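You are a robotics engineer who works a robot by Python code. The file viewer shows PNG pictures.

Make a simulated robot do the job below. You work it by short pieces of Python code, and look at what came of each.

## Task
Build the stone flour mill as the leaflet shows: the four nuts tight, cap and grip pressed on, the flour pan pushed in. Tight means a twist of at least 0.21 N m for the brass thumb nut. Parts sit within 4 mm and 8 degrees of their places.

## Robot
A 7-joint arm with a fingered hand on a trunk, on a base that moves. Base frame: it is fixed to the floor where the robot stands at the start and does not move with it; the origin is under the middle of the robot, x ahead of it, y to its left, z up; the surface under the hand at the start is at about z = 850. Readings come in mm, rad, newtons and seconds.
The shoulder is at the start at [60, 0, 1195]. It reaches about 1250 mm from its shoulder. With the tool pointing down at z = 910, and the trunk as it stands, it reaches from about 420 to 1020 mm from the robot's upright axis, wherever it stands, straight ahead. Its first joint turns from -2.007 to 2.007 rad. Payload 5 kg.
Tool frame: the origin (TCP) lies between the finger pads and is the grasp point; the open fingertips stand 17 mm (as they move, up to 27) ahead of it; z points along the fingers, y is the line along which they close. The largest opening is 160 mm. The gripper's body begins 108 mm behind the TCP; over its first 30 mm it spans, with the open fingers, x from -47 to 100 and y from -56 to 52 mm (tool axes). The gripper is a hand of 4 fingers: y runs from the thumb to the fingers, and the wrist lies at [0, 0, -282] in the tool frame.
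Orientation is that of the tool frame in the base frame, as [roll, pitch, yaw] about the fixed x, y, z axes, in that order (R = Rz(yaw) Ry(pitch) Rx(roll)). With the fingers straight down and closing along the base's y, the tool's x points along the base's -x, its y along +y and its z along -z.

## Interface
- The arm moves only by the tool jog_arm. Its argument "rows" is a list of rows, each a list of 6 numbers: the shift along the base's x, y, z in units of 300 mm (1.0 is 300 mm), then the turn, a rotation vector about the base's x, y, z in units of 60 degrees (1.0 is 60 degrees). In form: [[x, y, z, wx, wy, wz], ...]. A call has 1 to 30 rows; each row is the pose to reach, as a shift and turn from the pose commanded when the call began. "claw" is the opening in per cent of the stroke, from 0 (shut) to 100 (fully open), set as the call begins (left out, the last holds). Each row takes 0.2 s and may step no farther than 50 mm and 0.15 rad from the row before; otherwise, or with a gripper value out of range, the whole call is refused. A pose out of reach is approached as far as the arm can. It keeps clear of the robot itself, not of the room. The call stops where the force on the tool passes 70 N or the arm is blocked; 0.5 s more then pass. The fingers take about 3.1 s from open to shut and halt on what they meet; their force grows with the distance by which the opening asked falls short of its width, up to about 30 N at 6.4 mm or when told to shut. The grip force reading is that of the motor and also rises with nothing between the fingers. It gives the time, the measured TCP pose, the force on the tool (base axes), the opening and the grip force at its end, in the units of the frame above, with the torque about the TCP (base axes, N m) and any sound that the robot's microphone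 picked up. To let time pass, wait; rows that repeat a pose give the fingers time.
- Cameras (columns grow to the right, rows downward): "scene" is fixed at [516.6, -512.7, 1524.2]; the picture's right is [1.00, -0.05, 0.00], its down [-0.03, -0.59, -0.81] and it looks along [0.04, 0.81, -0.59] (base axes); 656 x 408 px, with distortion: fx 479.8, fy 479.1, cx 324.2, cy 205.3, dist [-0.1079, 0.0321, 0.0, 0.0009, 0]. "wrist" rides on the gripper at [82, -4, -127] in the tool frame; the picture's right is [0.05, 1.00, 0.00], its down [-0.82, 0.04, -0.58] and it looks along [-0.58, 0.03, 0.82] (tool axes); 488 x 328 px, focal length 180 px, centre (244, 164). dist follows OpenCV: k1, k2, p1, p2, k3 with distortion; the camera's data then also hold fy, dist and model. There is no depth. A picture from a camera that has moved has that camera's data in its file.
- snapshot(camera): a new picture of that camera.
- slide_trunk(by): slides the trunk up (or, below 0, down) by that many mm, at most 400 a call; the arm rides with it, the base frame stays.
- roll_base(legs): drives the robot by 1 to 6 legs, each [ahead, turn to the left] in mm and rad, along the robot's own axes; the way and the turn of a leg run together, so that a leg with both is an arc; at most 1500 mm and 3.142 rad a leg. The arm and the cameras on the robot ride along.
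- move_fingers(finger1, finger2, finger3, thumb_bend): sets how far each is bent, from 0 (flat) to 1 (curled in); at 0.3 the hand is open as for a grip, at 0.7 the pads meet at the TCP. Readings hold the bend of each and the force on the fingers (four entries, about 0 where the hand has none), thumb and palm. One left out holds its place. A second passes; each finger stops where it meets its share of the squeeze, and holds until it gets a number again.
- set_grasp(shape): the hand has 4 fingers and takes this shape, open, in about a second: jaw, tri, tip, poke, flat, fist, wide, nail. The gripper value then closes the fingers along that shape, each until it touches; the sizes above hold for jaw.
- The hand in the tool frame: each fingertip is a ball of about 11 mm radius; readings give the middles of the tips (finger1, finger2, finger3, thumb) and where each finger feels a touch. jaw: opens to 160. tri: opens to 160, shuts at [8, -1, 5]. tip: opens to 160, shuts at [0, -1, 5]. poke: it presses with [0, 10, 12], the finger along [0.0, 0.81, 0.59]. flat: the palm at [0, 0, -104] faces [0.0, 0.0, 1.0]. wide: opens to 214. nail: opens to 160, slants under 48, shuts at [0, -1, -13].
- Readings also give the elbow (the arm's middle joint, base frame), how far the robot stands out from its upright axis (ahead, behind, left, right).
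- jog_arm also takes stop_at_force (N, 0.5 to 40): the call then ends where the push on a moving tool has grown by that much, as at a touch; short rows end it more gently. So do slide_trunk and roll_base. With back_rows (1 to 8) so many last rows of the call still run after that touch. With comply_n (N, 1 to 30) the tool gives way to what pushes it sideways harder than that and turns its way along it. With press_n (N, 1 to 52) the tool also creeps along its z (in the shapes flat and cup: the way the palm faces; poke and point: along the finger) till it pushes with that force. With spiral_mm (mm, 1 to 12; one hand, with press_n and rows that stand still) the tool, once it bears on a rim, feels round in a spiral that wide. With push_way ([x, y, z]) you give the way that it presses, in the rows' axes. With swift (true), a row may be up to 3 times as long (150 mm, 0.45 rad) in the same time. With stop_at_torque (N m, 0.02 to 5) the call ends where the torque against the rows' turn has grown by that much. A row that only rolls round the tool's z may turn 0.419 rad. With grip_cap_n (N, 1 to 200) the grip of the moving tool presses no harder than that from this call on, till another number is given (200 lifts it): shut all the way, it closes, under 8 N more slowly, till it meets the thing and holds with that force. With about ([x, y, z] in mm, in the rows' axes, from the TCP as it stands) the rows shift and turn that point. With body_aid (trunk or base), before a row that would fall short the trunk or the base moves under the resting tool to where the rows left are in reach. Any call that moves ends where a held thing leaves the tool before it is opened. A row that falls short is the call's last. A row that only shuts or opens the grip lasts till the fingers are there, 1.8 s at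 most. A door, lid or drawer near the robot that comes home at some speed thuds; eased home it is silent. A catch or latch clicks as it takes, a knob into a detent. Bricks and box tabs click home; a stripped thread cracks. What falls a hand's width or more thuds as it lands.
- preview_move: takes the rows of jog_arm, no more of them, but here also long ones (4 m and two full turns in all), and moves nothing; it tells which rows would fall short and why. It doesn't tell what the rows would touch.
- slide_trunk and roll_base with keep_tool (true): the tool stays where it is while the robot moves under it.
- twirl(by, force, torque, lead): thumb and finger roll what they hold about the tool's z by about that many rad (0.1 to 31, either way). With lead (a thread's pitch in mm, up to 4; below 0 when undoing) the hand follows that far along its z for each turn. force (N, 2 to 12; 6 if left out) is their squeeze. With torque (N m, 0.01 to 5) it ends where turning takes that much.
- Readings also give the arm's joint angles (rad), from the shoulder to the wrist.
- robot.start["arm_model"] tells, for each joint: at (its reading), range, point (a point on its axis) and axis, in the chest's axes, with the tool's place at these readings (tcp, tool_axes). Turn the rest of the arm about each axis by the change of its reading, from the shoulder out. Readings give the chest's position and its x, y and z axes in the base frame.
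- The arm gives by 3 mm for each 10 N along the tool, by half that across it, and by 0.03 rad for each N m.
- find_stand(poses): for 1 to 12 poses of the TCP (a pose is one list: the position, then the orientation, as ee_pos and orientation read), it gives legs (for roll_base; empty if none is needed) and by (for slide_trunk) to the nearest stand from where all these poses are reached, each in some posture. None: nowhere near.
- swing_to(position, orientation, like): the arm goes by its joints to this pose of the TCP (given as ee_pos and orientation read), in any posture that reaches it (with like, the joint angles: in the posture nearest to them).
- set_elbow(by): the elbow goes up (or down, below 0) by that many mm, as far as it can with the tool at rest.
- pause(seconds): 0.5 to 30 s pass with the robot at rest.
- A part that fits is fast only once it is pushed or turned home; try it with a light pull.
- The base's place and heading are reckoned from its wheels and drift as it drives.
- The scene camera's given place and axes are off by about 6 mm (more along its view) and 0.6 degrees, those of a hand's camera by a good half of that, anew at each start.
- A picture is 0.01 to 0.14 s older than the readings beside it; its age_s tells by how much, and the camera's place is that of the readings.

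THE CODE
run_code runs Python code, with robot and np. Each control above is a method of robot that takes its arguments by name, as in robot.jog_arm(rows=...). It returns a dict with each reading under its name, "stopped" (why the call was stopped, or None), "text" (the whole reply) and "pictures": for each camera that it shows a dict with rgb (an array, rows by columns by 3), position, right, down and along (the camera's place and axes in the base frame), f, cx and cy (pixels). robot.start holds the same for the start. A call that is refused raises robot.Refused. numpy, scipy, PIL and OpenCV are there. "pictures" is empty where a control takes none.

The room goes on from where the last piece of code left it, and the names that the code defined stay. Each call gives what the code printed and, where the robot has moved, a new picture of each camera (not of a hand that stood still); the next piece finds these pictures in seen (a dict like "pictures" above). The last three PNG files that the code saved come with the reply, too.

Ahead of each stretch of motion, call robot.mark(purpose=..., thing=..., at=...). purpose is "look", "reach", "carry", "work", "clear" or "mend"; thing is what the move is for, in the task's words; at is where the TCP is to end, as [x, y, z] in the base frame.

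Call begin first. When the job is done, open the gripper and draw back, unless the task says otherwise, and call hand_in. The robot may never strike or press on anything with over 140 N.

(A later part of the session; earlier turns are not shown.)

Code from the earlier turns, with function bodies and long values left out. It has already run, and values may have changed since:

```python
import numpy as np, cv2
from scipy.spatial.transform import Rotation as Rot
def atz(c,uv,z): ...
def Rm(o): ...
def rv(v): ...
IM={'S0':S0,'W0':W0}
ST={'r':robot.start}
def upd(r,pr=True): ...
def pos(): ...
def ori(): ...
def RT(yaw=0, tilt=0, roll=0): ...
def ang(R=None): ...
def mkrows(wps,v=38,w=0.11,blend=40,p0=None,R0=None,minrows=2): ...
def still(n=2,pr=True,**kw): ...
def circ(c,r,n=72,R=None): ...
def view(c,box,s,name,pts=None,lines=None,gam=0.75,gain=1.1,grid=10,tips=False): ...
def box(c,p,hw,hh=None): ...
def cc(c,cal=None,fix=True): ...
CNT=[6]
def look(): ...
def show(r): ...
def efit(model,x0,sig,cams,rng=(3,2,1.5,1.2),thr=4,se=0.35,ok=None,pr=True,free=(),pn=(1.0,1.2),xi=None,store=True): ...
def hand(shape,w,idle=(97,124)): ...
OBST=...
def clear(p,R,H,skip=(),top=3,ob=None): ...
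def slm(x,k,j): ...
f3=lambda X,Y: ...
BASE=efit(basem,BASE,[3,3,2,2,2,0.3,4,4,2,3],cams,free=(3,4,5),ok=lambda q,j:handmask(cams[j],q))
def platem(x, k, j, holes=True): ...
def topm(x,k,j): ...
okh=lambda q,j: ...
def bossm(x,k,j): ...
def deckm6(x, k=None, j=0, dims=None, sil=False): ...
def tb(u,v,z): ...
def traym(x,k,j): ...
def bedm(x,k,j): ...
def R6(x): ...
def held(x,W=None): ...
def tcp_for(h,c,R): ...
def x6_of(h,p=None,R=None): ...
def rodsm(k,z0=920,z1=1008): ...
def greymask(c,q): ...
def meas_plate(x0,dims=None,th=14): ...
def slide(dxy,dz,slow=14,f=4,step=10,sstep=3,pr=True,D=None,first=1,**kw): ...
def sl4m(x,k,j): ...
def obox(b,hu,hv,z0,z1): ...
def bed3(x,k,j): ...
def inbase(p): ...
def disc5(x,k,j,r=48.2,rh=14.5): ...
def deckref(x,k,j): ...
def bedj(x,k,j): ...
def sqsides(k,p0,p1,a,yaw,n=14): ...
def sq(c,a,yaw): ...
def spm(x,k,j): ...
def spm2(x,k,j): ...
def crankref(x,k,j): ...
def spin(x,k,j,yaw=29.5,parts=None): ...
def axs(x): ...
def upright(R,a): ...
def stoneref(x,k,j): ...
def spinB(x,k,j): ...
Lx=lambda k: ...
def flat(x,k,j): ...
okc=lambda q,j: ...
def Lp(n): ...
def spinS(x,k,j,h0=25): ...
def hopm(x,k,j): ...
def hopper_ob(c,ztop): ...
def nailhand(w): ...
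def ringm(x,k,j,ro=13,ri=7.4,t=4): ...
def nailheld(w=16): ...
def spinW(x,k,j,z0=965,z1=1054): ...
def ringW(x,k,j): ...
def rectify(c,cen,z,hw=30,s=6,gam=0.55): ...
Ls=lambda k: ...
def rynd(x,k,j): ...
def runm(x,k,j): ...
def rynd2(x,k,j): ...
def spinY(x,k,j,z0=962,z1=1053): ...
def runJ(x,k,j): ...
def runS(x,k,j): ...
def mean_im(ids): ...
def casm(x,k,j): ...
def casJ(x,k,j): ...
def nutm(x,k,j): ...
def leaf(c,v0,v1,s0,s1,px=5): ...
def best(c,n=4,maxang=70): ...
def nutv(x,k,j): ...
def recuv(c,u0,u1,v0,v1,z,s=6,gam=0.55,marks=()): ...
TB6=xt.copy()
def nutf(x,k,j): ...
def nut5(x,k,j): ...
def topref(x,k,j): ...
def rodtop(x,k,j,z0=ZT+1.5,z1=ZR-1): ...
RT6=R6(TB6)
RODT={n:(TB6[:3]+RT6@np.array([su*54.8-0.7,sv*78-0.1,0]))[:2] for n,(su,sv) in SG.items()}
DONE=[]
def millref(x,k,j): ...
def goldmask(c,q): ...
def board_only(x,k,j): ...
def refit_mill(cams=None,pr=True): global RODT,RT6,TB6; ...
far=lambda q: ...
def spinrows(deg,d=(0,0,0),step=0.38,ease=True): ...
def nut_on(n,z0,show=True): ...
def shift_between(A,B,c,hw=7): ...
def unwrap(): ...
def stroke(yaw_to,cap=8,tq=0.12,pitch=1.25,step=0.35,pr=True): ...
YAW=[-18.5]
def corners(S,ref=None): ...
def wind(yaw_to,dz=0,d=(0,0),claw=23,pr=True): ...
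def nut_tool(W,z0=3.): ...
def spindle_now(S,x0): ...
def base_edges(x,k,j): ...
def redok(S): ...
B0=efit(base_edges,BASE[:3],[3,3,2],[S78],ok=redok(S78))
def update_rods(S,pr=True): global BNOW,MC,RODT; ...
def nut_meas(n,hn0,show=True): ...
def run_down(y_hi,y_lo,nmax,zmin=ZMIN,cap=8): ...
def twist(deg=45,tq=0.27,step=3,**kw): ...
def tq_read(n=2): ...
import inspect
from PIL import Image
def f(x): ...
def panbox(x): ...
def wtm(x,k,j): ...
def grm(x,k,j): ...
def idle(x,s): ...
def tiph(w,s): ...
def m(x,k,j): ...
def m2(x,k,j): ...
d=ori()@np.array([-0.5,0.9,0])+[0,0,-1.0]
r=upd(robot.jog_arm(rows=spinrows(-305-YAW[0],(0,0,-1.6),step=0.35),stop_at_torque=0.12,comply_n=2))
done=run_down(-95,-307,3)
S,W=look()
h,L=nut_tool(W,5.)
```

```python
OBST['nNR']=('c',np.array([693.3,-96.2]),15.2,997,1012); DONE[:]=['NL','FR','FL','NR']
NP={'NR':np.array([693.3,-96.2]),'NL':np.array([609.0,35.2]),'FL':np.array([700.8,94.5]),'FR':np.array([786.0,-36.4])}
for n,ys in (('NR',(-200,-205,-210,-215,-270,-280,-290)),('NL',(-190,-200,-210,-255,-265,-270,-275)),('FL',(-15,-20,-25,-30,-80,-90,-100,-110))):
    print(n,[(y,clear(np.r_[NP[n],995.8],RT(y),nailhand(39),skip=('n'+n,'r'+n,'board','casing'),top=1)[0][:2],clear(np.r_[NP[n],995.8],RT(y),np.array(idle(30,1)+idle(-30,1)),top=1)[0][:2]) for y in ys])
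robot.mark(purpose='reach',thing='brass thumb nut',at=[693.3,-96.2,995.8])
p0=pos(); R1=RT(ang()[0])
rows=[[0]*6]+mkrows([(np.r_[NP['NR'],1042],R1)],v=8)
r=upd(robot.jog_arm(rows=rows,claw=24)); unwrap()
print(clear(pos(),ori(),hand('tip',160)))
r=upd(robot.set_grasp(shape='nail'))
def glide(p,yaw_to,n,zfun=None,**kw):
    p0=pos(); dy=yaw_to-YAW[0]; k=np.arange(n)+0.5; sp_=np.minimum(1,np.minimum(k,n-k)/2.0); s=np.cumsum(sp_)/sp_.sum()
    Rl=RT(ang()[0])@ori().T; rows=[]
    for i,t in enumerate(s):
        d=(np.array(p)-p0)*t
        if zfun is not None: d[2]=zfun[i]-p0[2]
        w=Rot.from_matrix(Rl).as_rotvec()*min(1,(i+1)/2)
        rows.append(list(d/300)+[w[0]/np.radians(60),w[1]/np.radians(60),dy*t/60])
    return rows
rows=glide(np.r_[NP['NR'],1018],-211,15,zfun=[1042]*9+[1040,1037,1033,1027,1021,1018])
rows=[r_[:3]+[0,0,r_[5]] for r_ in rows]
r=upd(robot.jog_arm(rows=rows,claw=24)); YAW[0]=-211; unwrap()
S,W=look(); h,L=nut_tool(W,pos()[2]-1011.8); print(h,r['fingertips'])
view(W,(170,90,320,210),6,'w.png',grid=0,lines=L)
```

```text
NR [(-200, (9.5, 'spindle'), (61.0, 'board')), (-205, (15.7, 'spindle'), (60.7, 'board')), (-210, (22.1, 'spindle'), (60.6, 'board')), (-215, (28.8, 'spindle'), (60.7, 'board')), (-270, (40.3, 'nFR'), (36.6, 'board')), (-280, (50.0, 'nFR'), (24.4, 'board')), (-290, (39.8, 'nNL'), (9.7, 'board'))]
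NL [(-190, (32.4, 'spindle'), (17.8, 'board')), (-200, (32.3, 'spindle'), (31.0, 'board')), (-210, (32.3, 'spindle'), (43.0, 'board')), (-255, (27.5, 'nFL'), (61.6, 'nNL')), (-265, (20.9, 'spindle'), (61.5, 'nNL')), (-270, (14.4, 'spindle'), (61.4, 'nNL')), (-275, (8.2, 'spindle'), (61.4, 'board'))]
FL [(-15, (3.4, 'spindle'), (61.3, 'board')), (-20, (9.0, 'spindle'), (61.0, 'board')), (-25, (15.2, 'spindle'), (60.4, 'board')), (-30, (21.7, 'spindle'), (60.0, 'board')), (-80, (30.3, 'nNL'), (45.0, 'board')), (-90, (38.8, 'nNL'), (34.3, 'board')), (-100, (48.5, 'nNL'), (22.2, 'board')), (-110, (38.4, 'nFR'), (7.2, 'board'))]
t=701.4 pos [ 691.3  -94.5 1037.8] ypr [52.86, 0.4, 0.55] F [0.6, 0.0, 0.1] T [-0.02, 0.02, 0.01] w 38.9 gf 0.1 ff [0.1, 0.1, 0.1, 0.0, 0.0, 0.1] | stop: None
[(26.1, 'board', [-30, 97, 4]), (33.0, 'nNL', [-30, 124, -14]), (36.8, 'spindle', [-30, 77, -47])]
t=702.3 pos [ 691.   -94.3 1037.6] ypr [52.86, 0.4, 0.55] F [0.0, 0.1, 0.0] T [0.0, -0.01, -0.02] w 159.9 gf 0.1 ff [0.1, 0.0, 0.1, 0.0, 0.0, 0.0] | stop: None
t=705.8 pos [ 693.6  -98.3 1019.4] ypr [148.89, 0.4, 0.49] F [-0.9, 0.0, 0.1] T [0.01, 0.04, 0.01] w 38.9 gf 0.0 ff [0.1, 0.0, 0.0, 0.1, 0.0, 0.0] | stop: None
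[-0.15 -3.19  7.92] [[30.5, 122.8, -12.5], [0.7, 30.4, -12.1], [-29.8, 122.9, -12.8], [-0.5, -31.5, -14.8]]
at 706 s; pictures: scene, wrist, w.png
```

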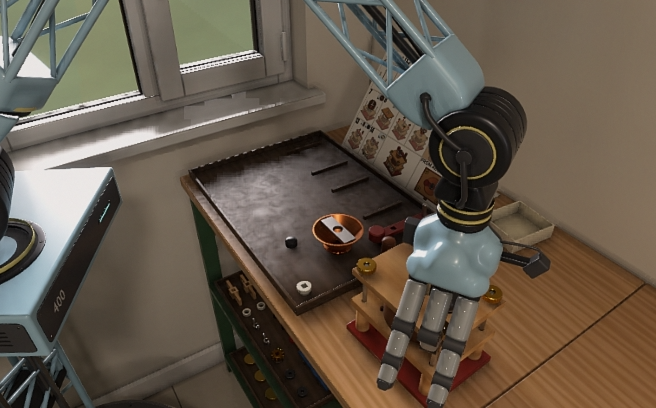

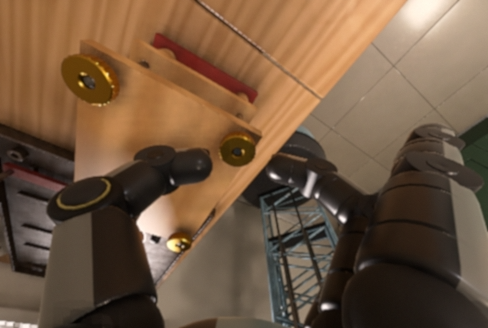

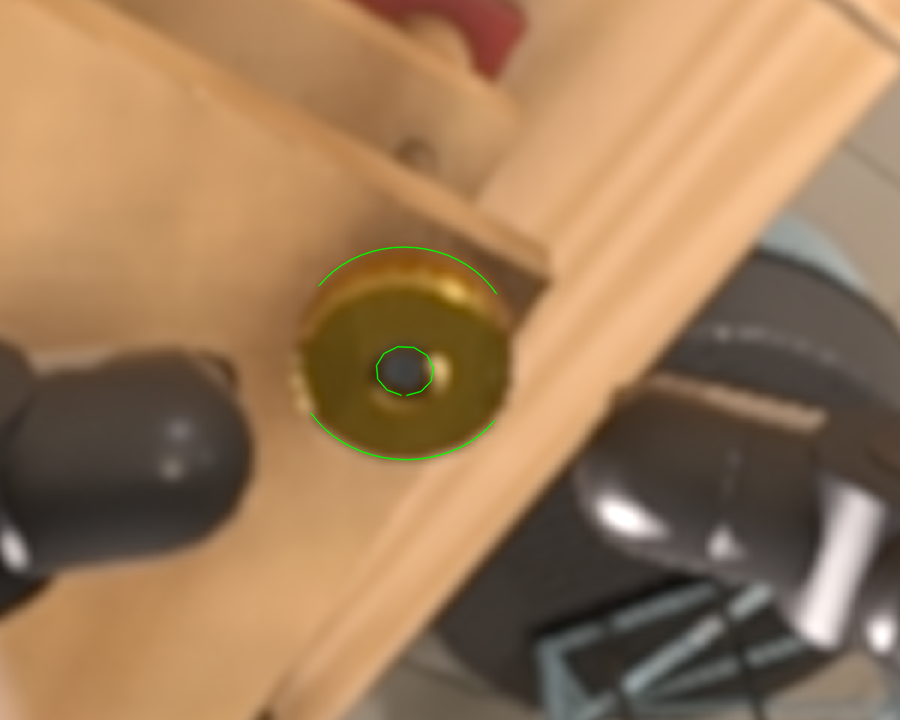

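```python
def nail_down(h,frac=0.7):
    R0=ori(); R1=RT(ang()[0]); w=R0@np.array(h); d=(w[:2]-(R1@np.array([0,-0.4,0]))[:2])*frac
    r=slide(d,pos()[2]-994.5,slow=30,f=2,sstep=4,first=2,D=R1@R0.T)
    S,W=look(); h,L=nut_tool(W,-15.6); print('nut in tool',h); view(W,(150,90,350,230),5,'w.png',grid=0,lines=L); return h
h=nail_down(h)
```

```text
t=707.5 pos [693.4 -95.7 995.1] ypr [148.89, 0.06, -0.03] F [0.0, 0.3, 2.5] T [0.07, -0.05, 0.01] w 38.9 gf 0.1 ff [0.0, 0.0, 0.1, 0.0, 0.1, 0.0] | stop: None
nut in tool [  0.29  -0.02 -15.67]
at 708 s; pictures: scene, wrist, w.png
```

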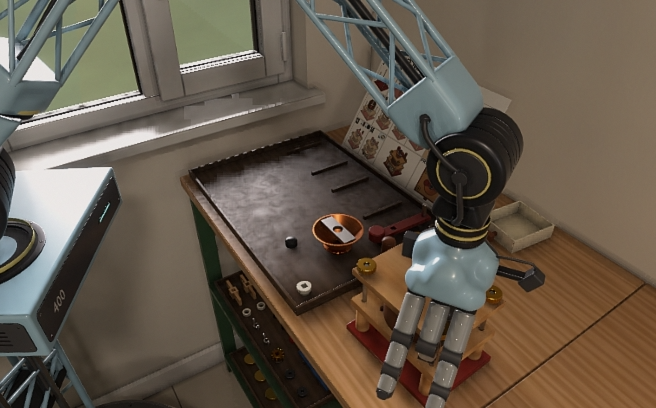

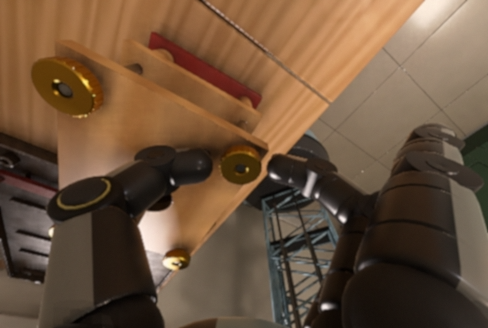

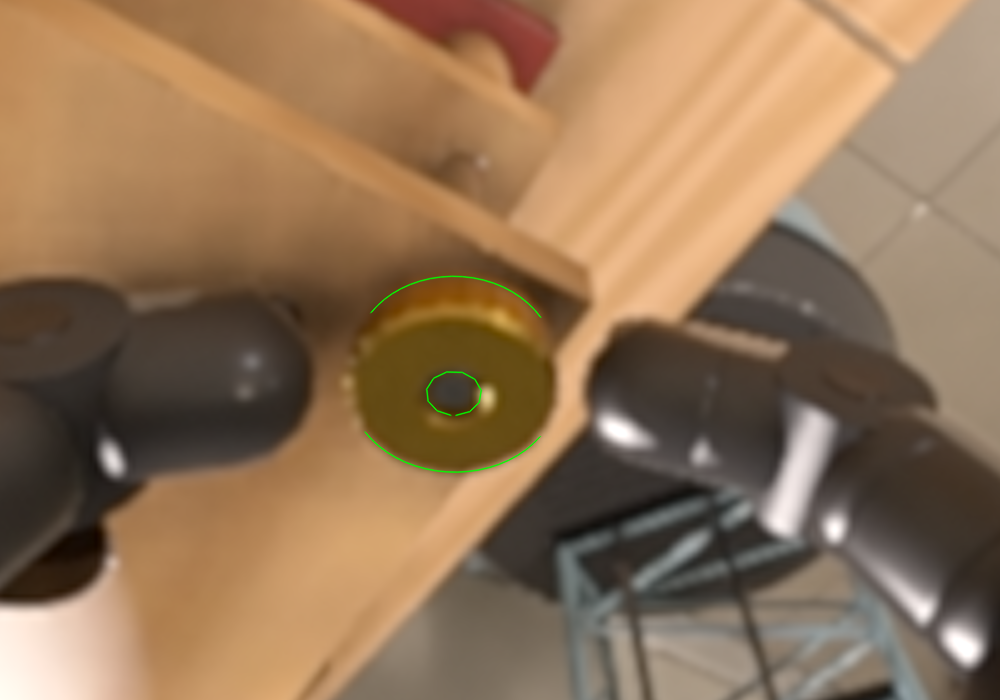

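```python
robot.mark(purpose='work',thing='brass thumb nut',at=list(pos()))
r=still(12,claw=0,grip_cap_n=30)
if min(r['finger forces'][1],r['finger forces'][4])<20 and r['grip_force']<27: r=still(3)
S,W=look(); h,L=nut_tool(W,-15.6); print('nut in tool',h,r['fingertips'])
if abs(h[0])<1.5:
    r=twist(48,0.29,step=3)
    S,W=look(); h,L=nut_tool(W,-15.6); print('nut in tool',h,r['fingertips'],YAW)
view(W,(150,90,350,230),5,'w.png',grid=0,lines=L)
```

```text
t=710.8 pos [693.1 -95.9 994.6] ypr [149.06, 0.0, 0.15] F [-1.17, 2.58, 2.56] T [0.03, -0.01, 0.06] w 20.0 gf 29.9 ff [0.0, 22.9, 0.0, 0.1, 25.8, 0.0] | stop: None
    {'touch': [None, [0.3, 15.7, -14.8], None, [0.3, -13.5, -15.4]]}
nut in tool [  0.95  -0.03 -16.35] [[29.8, 102.9, 0.4], [0.2, 18.8, -15.8], [-29.7, 102.2, 1.5], [0.2, -19.5, -15.4]]
t=714.5 pos [693.3 -92.9 995.2] ypr [101.28, 0.23, 0.26] F [0.6, 11.0, 9.1] T [0.13, -0.02, -0.12] w 19.9 gf 29.8 ff [0.0, 0.1, 0.1, 0.0, 0.1, 0.0] | stop: None
turned 47.8
nut in tool [  1.45  -0.64 -14.37] [[30.0, 105.6, 1.3], [0.2, 18.8, -15.8], [-30.4, 104.4, 1.8], [0.2, -19.5, -15.4]] [np.float64(-258.72440105097513)]
at 714 s; pictures: scene, wrist, w.png
```

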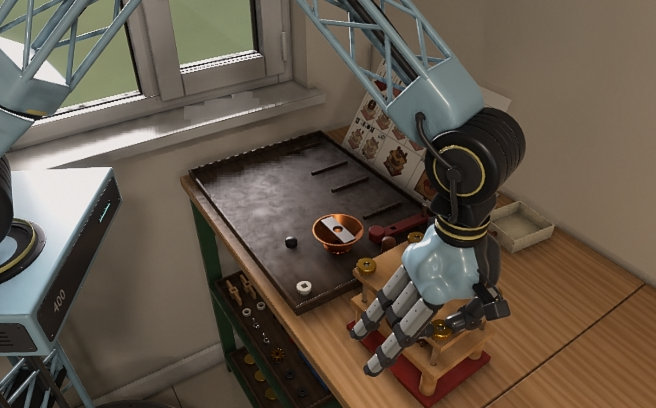

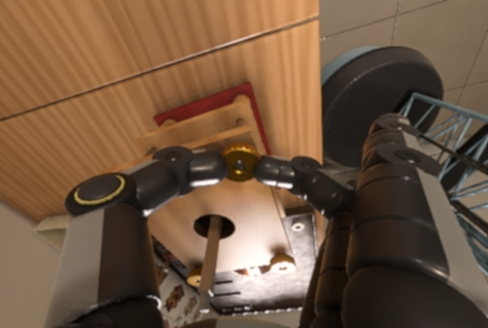

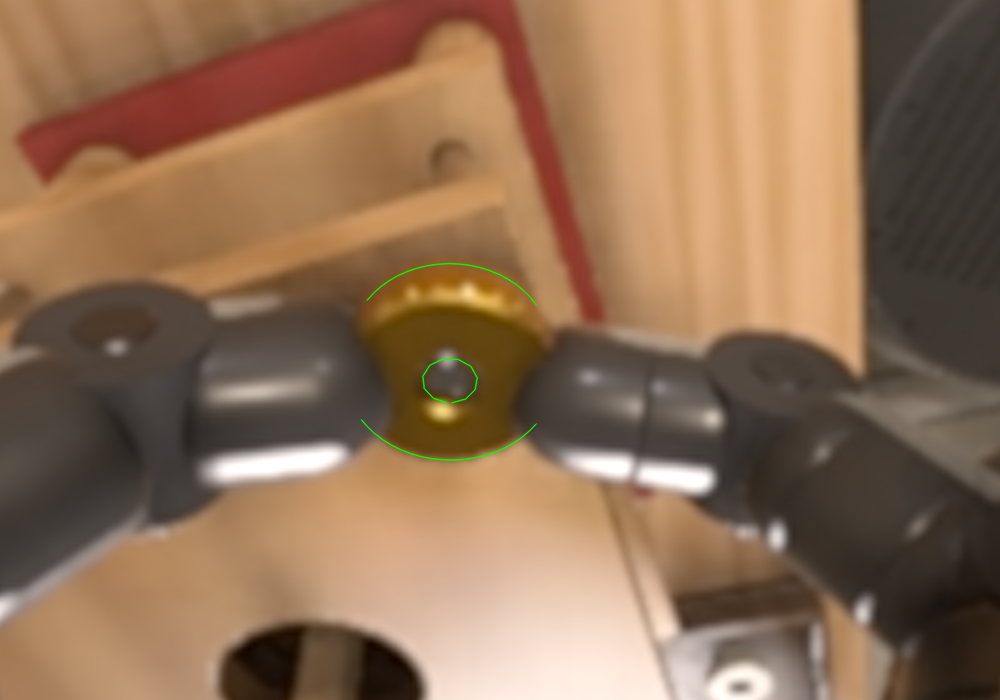

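```python
robot.mark(purpose='mend',thing='brass thumb nut',at=[693.3,-96,995])
r=still(3,claw=24)
S,W=look(); h,L=nut_tool(W,-15.6); print('nut in tool',h,r['fingertips'])
view(W,(150,90,350,230),5,'w.png',grid=0,lines=L)
print(corners(S)); Bq=efit(base_edges,BNOW,[3,3,2],[S],ok=redok(S)); print(Bq,BNOW)
```

```text
t=717.4 pos [693.5 -94.9 996.3] ypr [101.28, 0.23, 0.15] F [-0.97, 7.83, 1.51] T [-0.02, 0.01, 0.01] w 39.1 gf 0.0 ff [0.0, 0.0, 0.0, 0.1, 0.1, 0.1] | stop: None
nut in tool [  1.94  -1.05 -14.04] [[30.1, 125.3, -15.1], [0.3, 30.0, -12.0], [-29.2, 118.4, -9.0], [0.5, -31.9, -14.0]]
{'FR': [-0.73, 0.93], 'NR': [-0.07, 1.61]}
fit [696.56  -1.97  33.  ] sd [0.42 0.36 0.31] n 20 mad 0.06 []
[696.56  -1.97  33.  ] [696.63  -1.71  32.92]
at 717 s; pictures: scene, wrist, w.png
```

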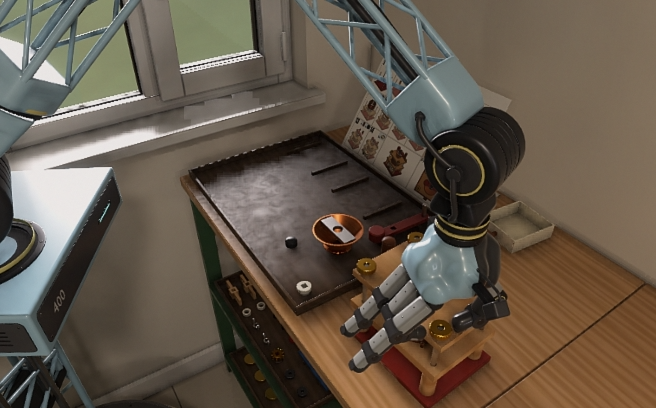

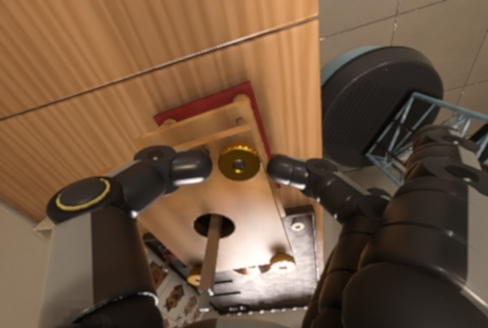

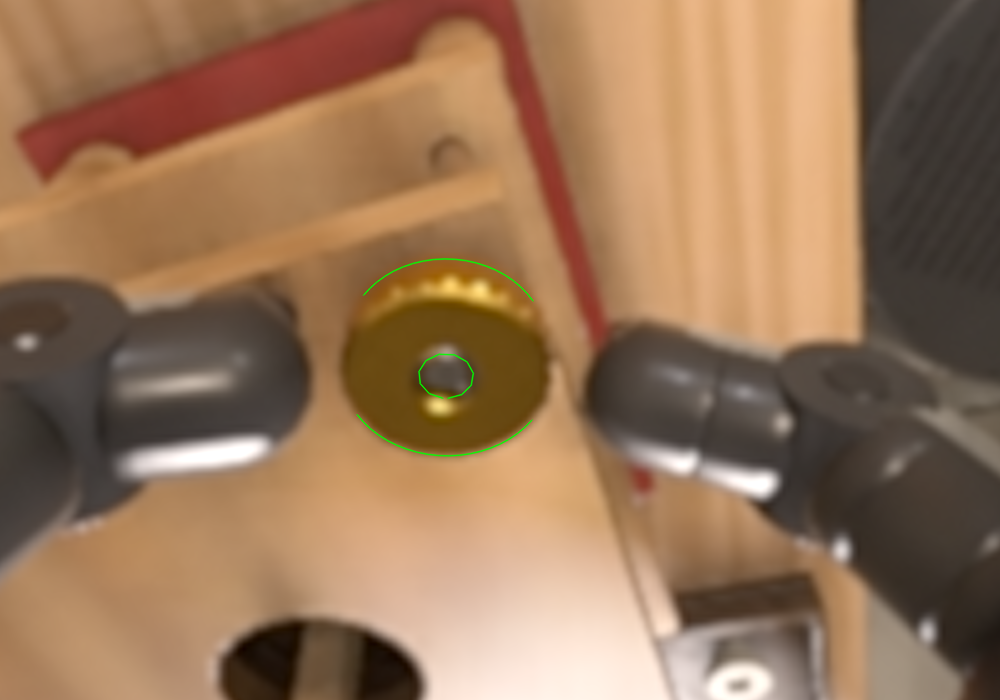

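```python
print(ST['r']['text'])
view(S,box(S,np.r_[NP['NR'],1020],60,50),9,'a.png',grid=0)
```

```text
clock: 717.4
ee_pos: [693.5, -94.9, 996.3]
orientation: [3.139, -0.004, -1.374]
wrist_force: [0.6, 1.0, 0.1]
mean force: [-0.97, 7.83, 1.51]
ft_torque: [-0.02, 0.01, 0.01]
grip_width: 39.1
grip_force: 0.0
shape: nail
bend: [0.02, 0.65, 0.06, 0.5]
finger forces: [0.0, 0.0, 0.0, 0.1, 0.1, 0.1]
fingertips: [[30.1, 125.3, -15.1], [0.3, 30.0, -12.0], [-29.2, 118.4, -9.0], [0.5, -31.9, -14.0]]
joint angles: [-0.485, 0.745, -0.862, 1.854, 0.717, 0.89, 2.218]
elbow: [392.2, 137.9, 1539.7]
joints allow a turn about the tool's z of: [1.047, -6.283]
trunk travel left (down, up): [-550.0, 440.0]
robot x, y, heading: [-3.8, -1.0, -0.002]
stands out: [788.0, 310.0, 350.0, 350.0]
chest position: [0.8, 0.7, 1195.7]
chest axes: [[1.0, 0.0002, -0.0001], [-0.0002, 1.0, -0.0001], [0.0001, 0.0001, 1.0]]
at 717 s; pictures: a.png
```

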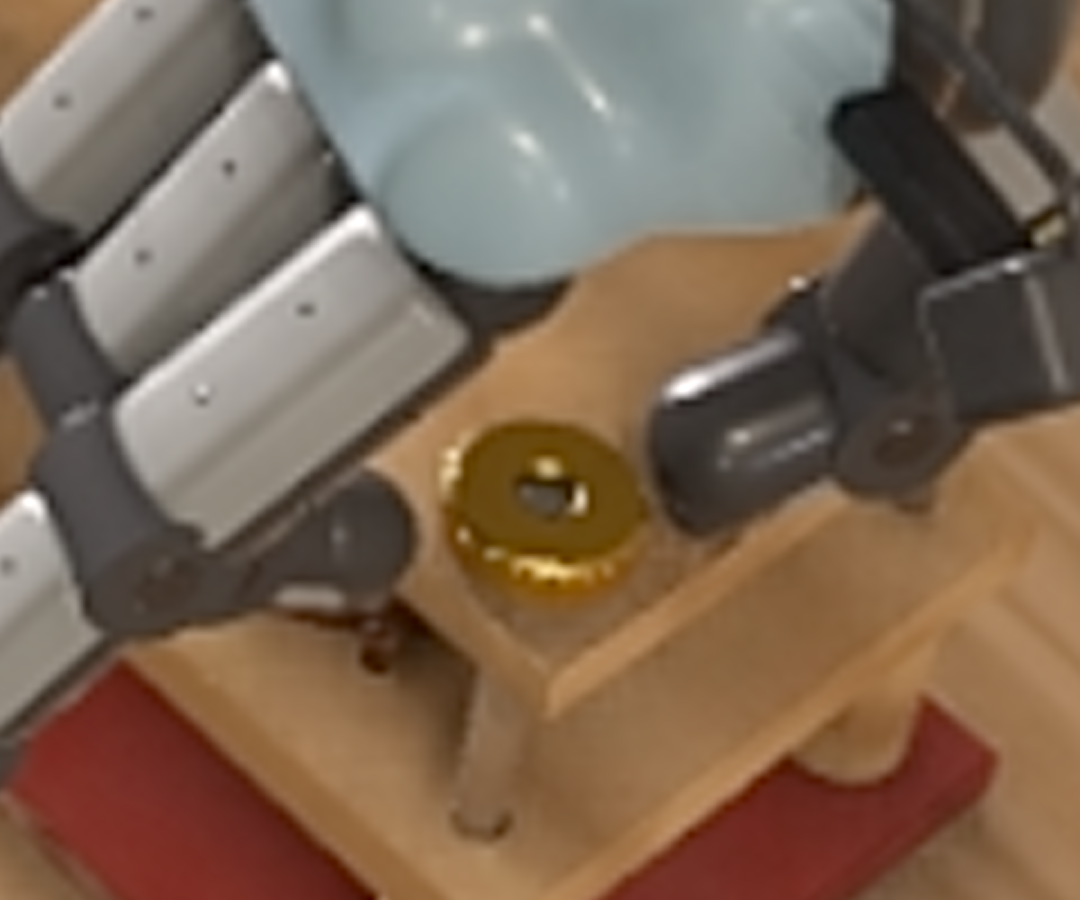

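```python
d=ori()@np.array([1.4,-0.4,0])
r=slide(d[:2],3.2,slow=30,f=2.5,sstep=1.2,first=0.8,D=RT(ang()[0])@ori().T)
S,W=look(); h,L=nut_tool(W,-15.6); print('nut in tool',h)
view(W,(150,90,350,230),5,'w.png',grid=0,lines=L)
```

```text
t=718.4 pos [695.2 -97.1 995. ] ypr [100.7, -0.23, -0.66] F [1.5, 0.4, 5.7] T [-0.03, -0.11, 0.01] w 39.8 gf 0.1 ff [0.0, 0.0, 0.0, 0.0, 0.0, 0.0] | stop: None
nut in tool [ -1.58  -0.92 -16.76]
at 718 s; pictures: scene, wrist, w.png
```

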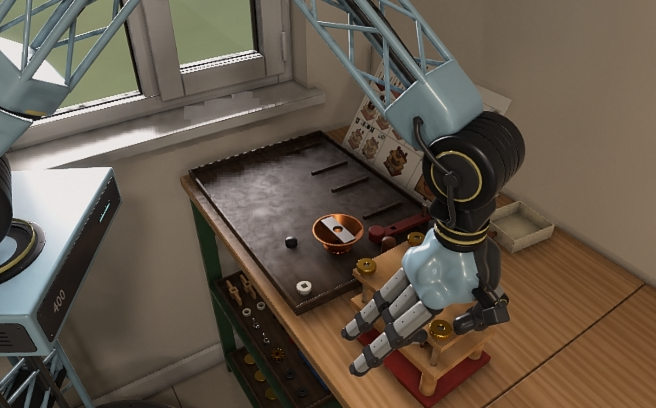

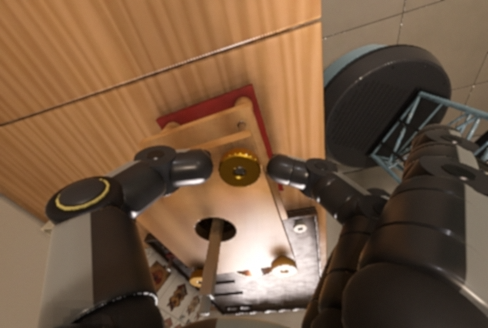

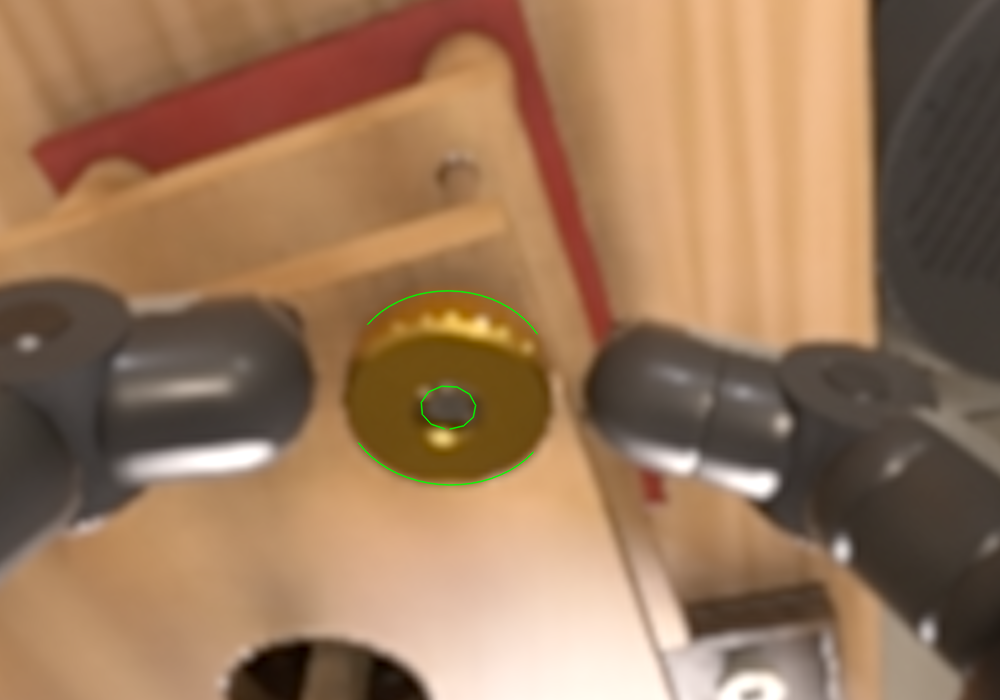

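```python
robot.mark(purpose='work',thing='brass thumb nut',at=[694,-96,995])
d=ori()@np.array([-0.9,-0.3,-0.3])
rows=[list(d/300)+[0,0,0]]*5
r=upd(robot.jog_arm(rows=rows,claw=0,grip_cap_n=30))
S,W=look(); h,L=nut_tool(W,-15.6); print('nut in tool',h,r['fingertips'])
view(W,(150,90,350,230),5,'w.png',grid=0,lines=L)
```

```text
t=720.4 pos [694.4 -94.6 994. ] ypr [100.99, -0.11, -0.38] F [4.16, 2.58, 6.23] T [-0.09, 0.08, 0.11] w 28.6 gf 0.1 ff [0.1, 0.0, 0.0, 0.0, 0.0, 0.0] | stop: None
nut in tool [  0.61   0.77 -15.64] [[30.1, 125.3, -15.1], [0.1, 26.2, -10.6], [-30.4, 118.5, -9.9], [-0.7, -22.2, -15.1]]
at 722 s; pictures: scene, wrist, w.png
```

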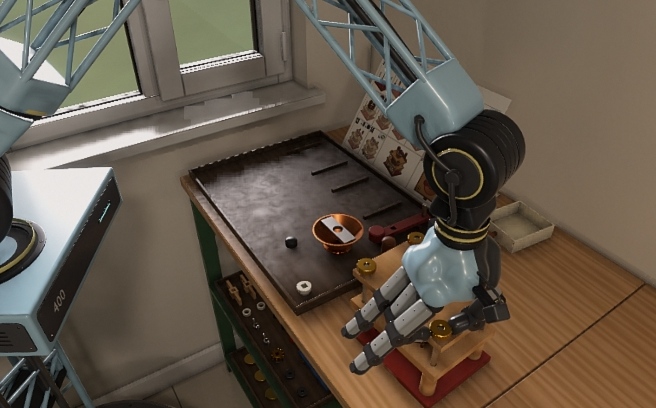

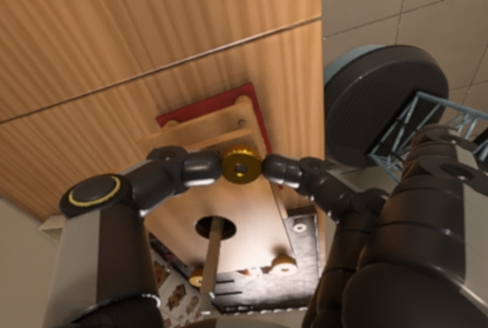

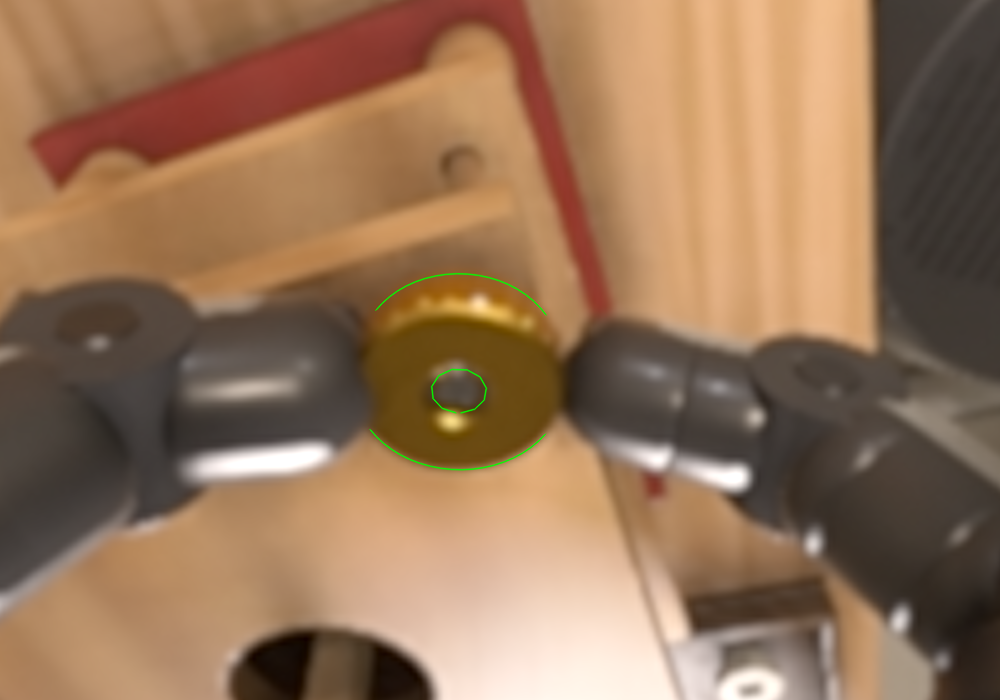

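```python
r=still(6); print(r['wrist_force'])
S,W=look(); h,L=nut_tool(W,-15.6); print('nut in tool',h,r['fingertips'])
view(W,(150,90,350,230),5,'w.png',grid=0,lines=L)
```

```text
t=723.7 pos [692.6 -83.1 993.4] ypr [101.22, 0.17, 0.03] F [-0.1, 8.95, 6.61] T [-0.75, 0.08, 0.0] w 13.3 gf 29.7 ff [0.0, 20.3, 0.1, 0.0, 14.2, 0.0] | stop: None
    {'touch': [None, [3.8, 6.5, -17.7], None, [4.9, -10.2, -18.2]]}
[-5.4, 18.8, 0.0]
nut in tool [  0.06   1.57 -15.75] [[30.4, 94.2, 3.8], [0.1, 10.2, -17.8], [-30.3, 94.6, 4.0], [0.1, -14.9, -18.6]]
at 725 s; pictures: scene, wrist, w.png
```

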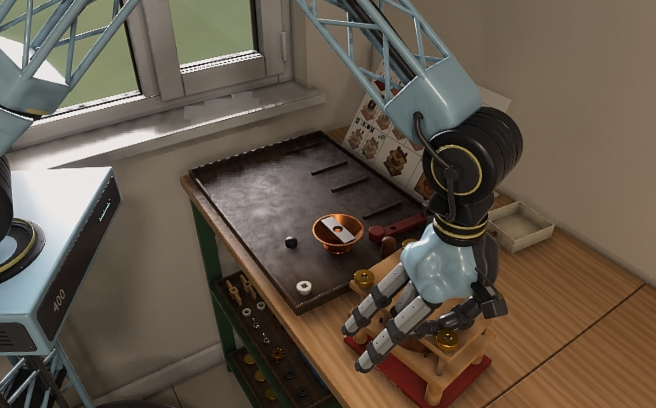

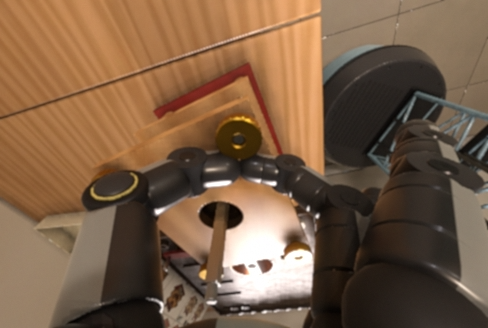

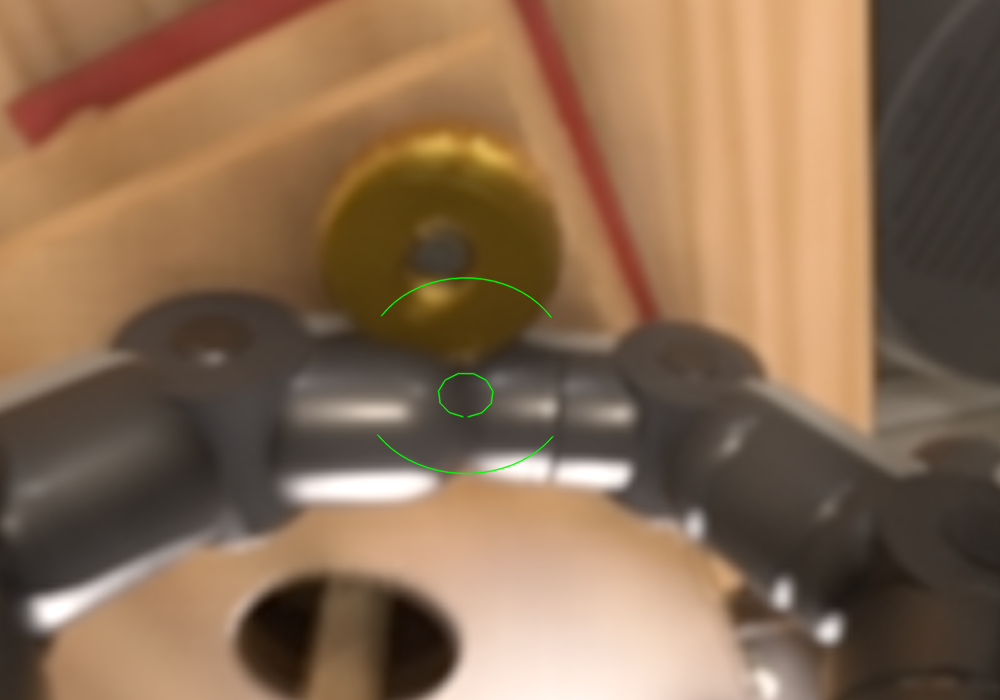

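```python
Sp=IM['S%d'%(CNT[0]-1)]
S,W=look()
bx=(330,220,520,408)
a=view(Sp,bx,4,None,grid=0); b=view(S,bx,4,None,grid=0)
Image.fromarray(np.hstack([a,b])).save('a.png')
view(W,(0,0,488,328),2,'w.png',grid=0)
```

```text
at 725 s; pictures: a.png, w.png
```

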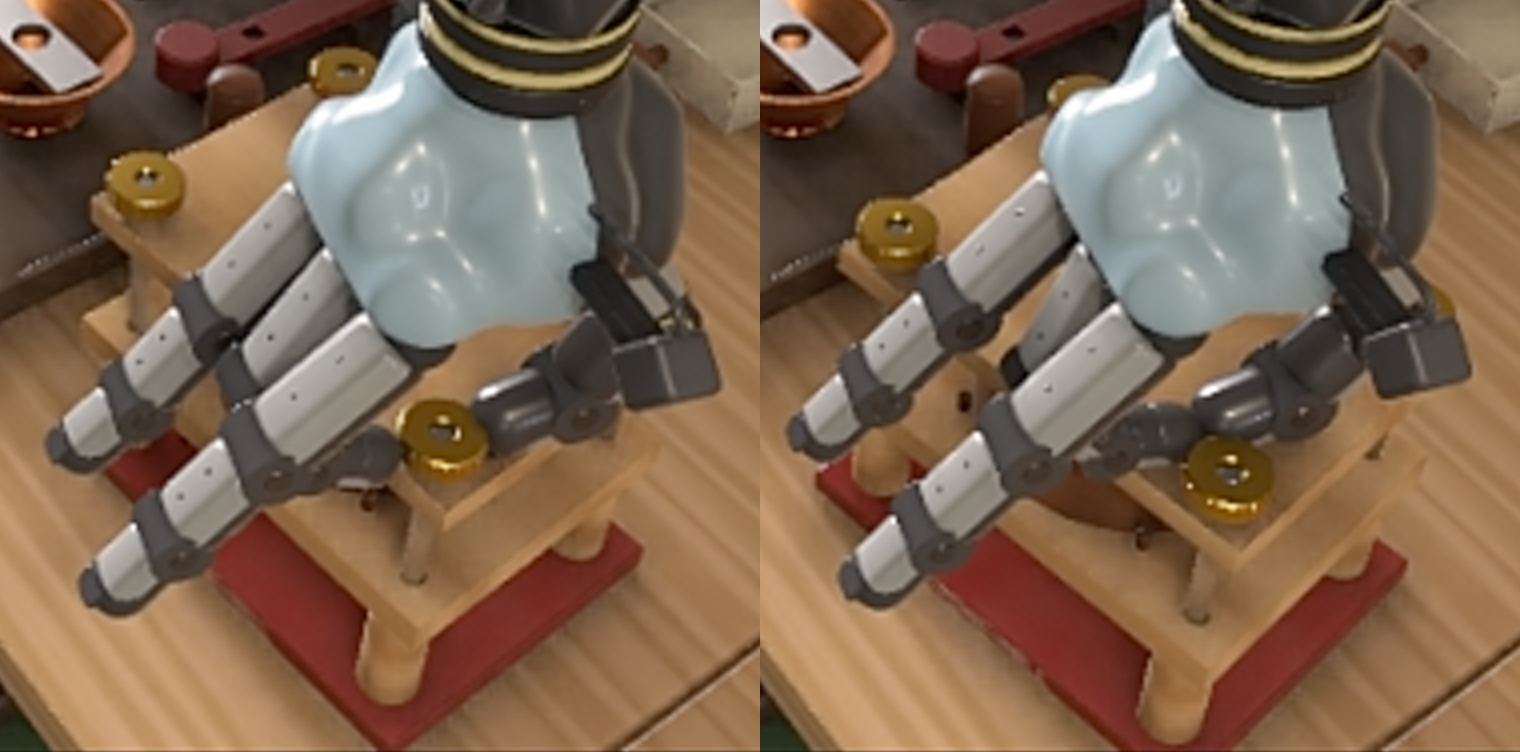

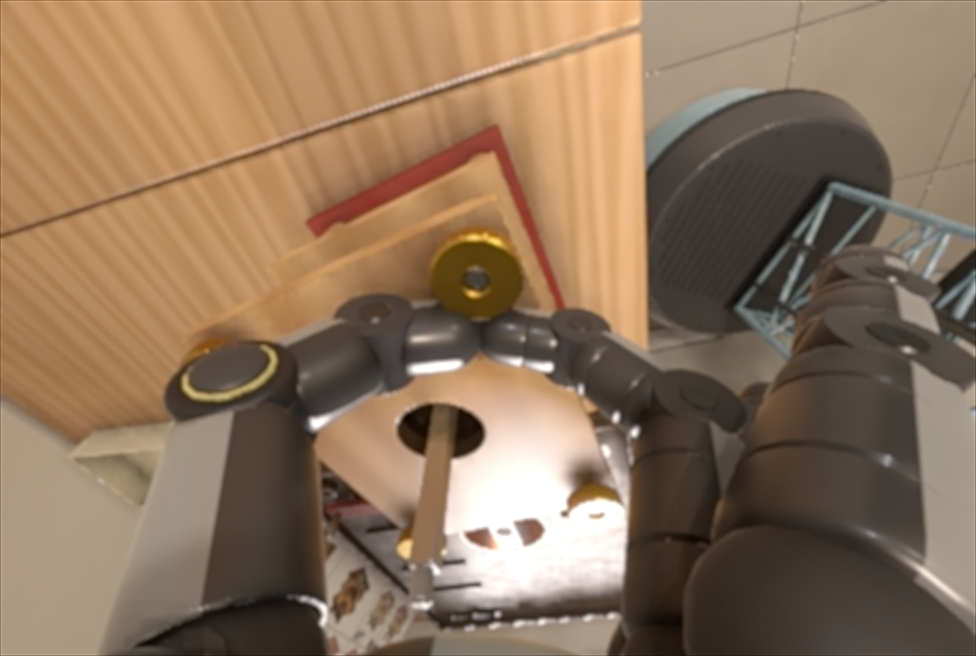

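```python
robot.mark(purpose='mend',thing='brass thumb nut',at=list(pos()+[0,-8,22]))
rows=[[0,0.5/300,z/300,0,0,0] for z in (1,2.5,5,10,17,23)]
r=upd(robot.jog_arm(rows=rows,claw=24)); unwrap()
S,W=look()
view(S,(330,220,520,408),5,'a.png',grid=10)
view(W,(0,0,488,328),2,'w.png',grid=0)
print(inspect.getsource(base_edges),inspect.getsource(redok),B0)
```

```text
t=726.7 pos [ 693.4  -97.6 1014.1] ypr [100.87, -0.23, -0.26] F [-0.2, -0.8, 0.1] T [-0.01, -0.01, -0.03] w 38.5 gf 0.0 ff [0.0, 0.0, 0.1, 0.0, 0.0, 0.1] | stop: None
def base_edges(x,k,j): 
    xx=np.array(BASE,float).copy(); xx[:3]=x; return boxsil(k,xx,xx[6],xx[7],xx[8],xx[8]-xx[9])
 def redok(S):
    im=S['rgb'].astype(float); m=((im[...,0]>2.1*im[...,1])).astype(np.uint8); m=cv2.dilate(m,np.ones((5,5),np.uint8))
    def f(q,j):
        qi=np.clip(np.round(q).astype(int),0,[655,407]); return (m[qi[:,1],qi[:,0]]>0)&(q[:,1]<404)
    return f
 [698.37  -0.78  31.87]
at 727 s; pictures: scene, wrist, a.png, w.png
```

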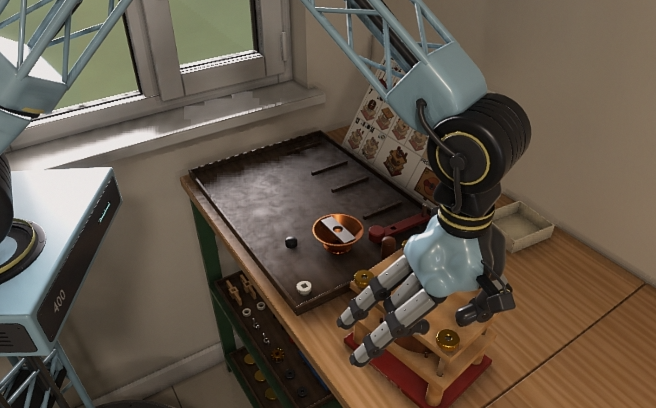

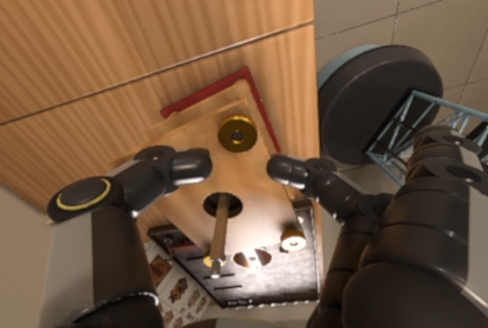

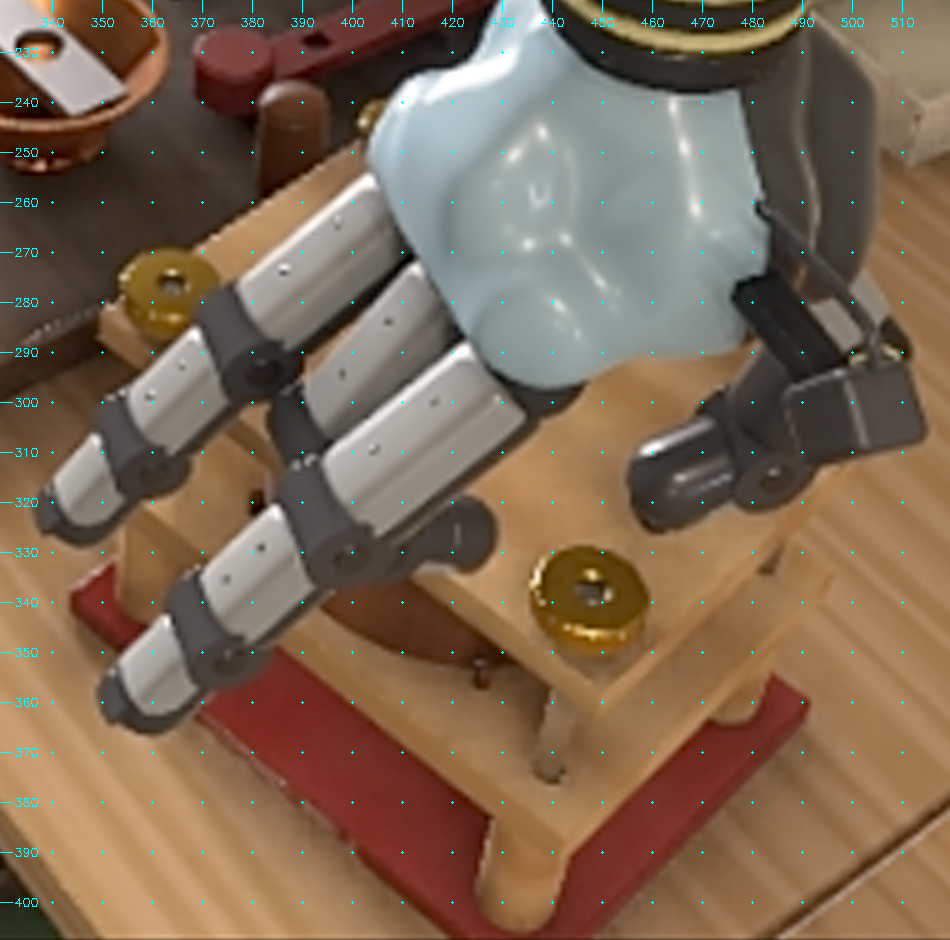

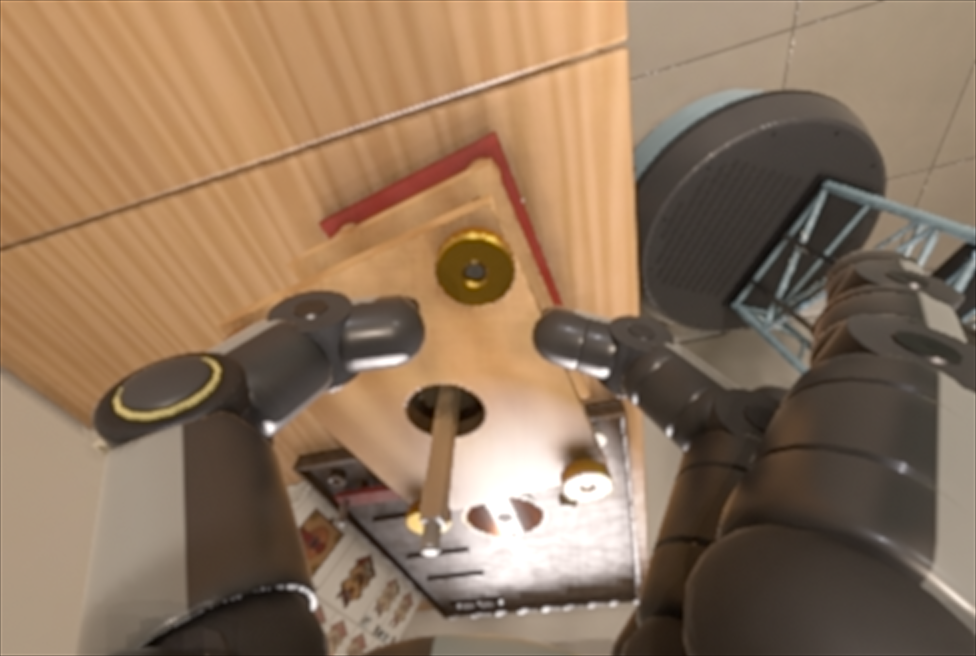

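```python
a=atz(cc(S),(363.7,276.0),1011.8); b=atz(cc(S),(447.7,337.6),1011.8); print(a,b,np.linalg.norm(a-b))
yw=np.degrees(np.arctan2(*(a-b)[1::-1]))-90; 
old=RODT['NL']-RODT['NR']; dyaw=yw-(np.degrees(np.arctan2(old[1],old[0]))-90); print(yw,dyaw)
D=rv([0,0,np.radians(dyaw)])[:2,:2]; mid0=(RODT['NL']+RODT['NR'])/2; mid1=((a+b)/2)[:2]
Bold=BNOW.copy(); Bi=np.r_[D@(BNOW[:2]-mid0)+mid1,BNOW[2]+dyaw]; print(Bi)
BNOW=Bi; update_rods(S)
def move_mill_refs(Bold,Bnew):
    global TB6,RT6
    D=rv([0,0,np.radians(Bnew[2]-Bold[2])])[:2,:2]; f=lambda p:D@(np.array(p[:2])-Bold[:2])+Bnew[:2]
    TB6=np.array(TB6,float); TB6[:2]=f(TB6); TB6[3]+=Bnew[2]-Bold[2]; RT6=R6(TB6)
    for n in NP: NP[n]=f(NP[n]); OBST['n'+n]=('c',NP[n].copy(),15.2,997,1012); OBST['r'+n]=('c',NP[n].copy(),4,930,1010.5); OBST['s'+n]=('c',NP[n].copy(),12,860,914)
    bb=[TB6[0],TB6[1],TB6[3]]
    OBST['board']=obox(bb,70.2,95.7,983.6,997.6); OBST['deck']=obox(bb,70.2,95.7,916,930.4); OBST['casing']=('c',TB6[:2].copy(),60,930,986); OBST['spindle']=('c',MC.copy(),7.2,990,1069.5)
    OBST['base']=obox(Bnew,BASE[6],BASE[7],852,866)
move_mill_refs(Bold,BNOW); print(NP,TB6,BASE)
view(S,(330,220,520,408),5,'a.png',grid=0,lines=base_edges(BNOW,cc(S),0)+topref(0,cc(S),0)+[circ([*NP[n],1011.8],15.15) for n in NP])
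h,L=nut_tool(W,2.3); print(h, ori().T@(np.r_[NP['NR'],1011.8]-pos()))
```

```text
[ 601.71    9.54 1011.8 ] [ 699.2  -114.65 1011.8 ] 157.8810652029303
38.132489625804425 5.130313386540365
[692.98 -19.89  38.05]
fit [692.79 -19.89  38.67] sd [0.39 0.37 0.3 ] n 20 mad 0.12 []
rods {'NL': [601.8, 7.81], 'FL': [687.27, 76.42], 'FR': [784.93, -45.23], 'NR': [699.46, -113.84]} [693.36 -18.71]
{'NR': array([ 698.96, -114.24]), 'NL': array([601.91,   8.05]), 'FL': array([687.3 ,  76.25]), 'FR': array([785.2 , -45.45])} [693.54 -18.4  997.58  37.8   -0.35  -0.05] [698.47  -0.73  31.79  54.75  78.06   3.82  74.89 100.29 863.59   8.1 ]
[2.32 0.4  2.2 ] [17.4  -2.31  2.24]
at 727 s; pictures: a.png
```

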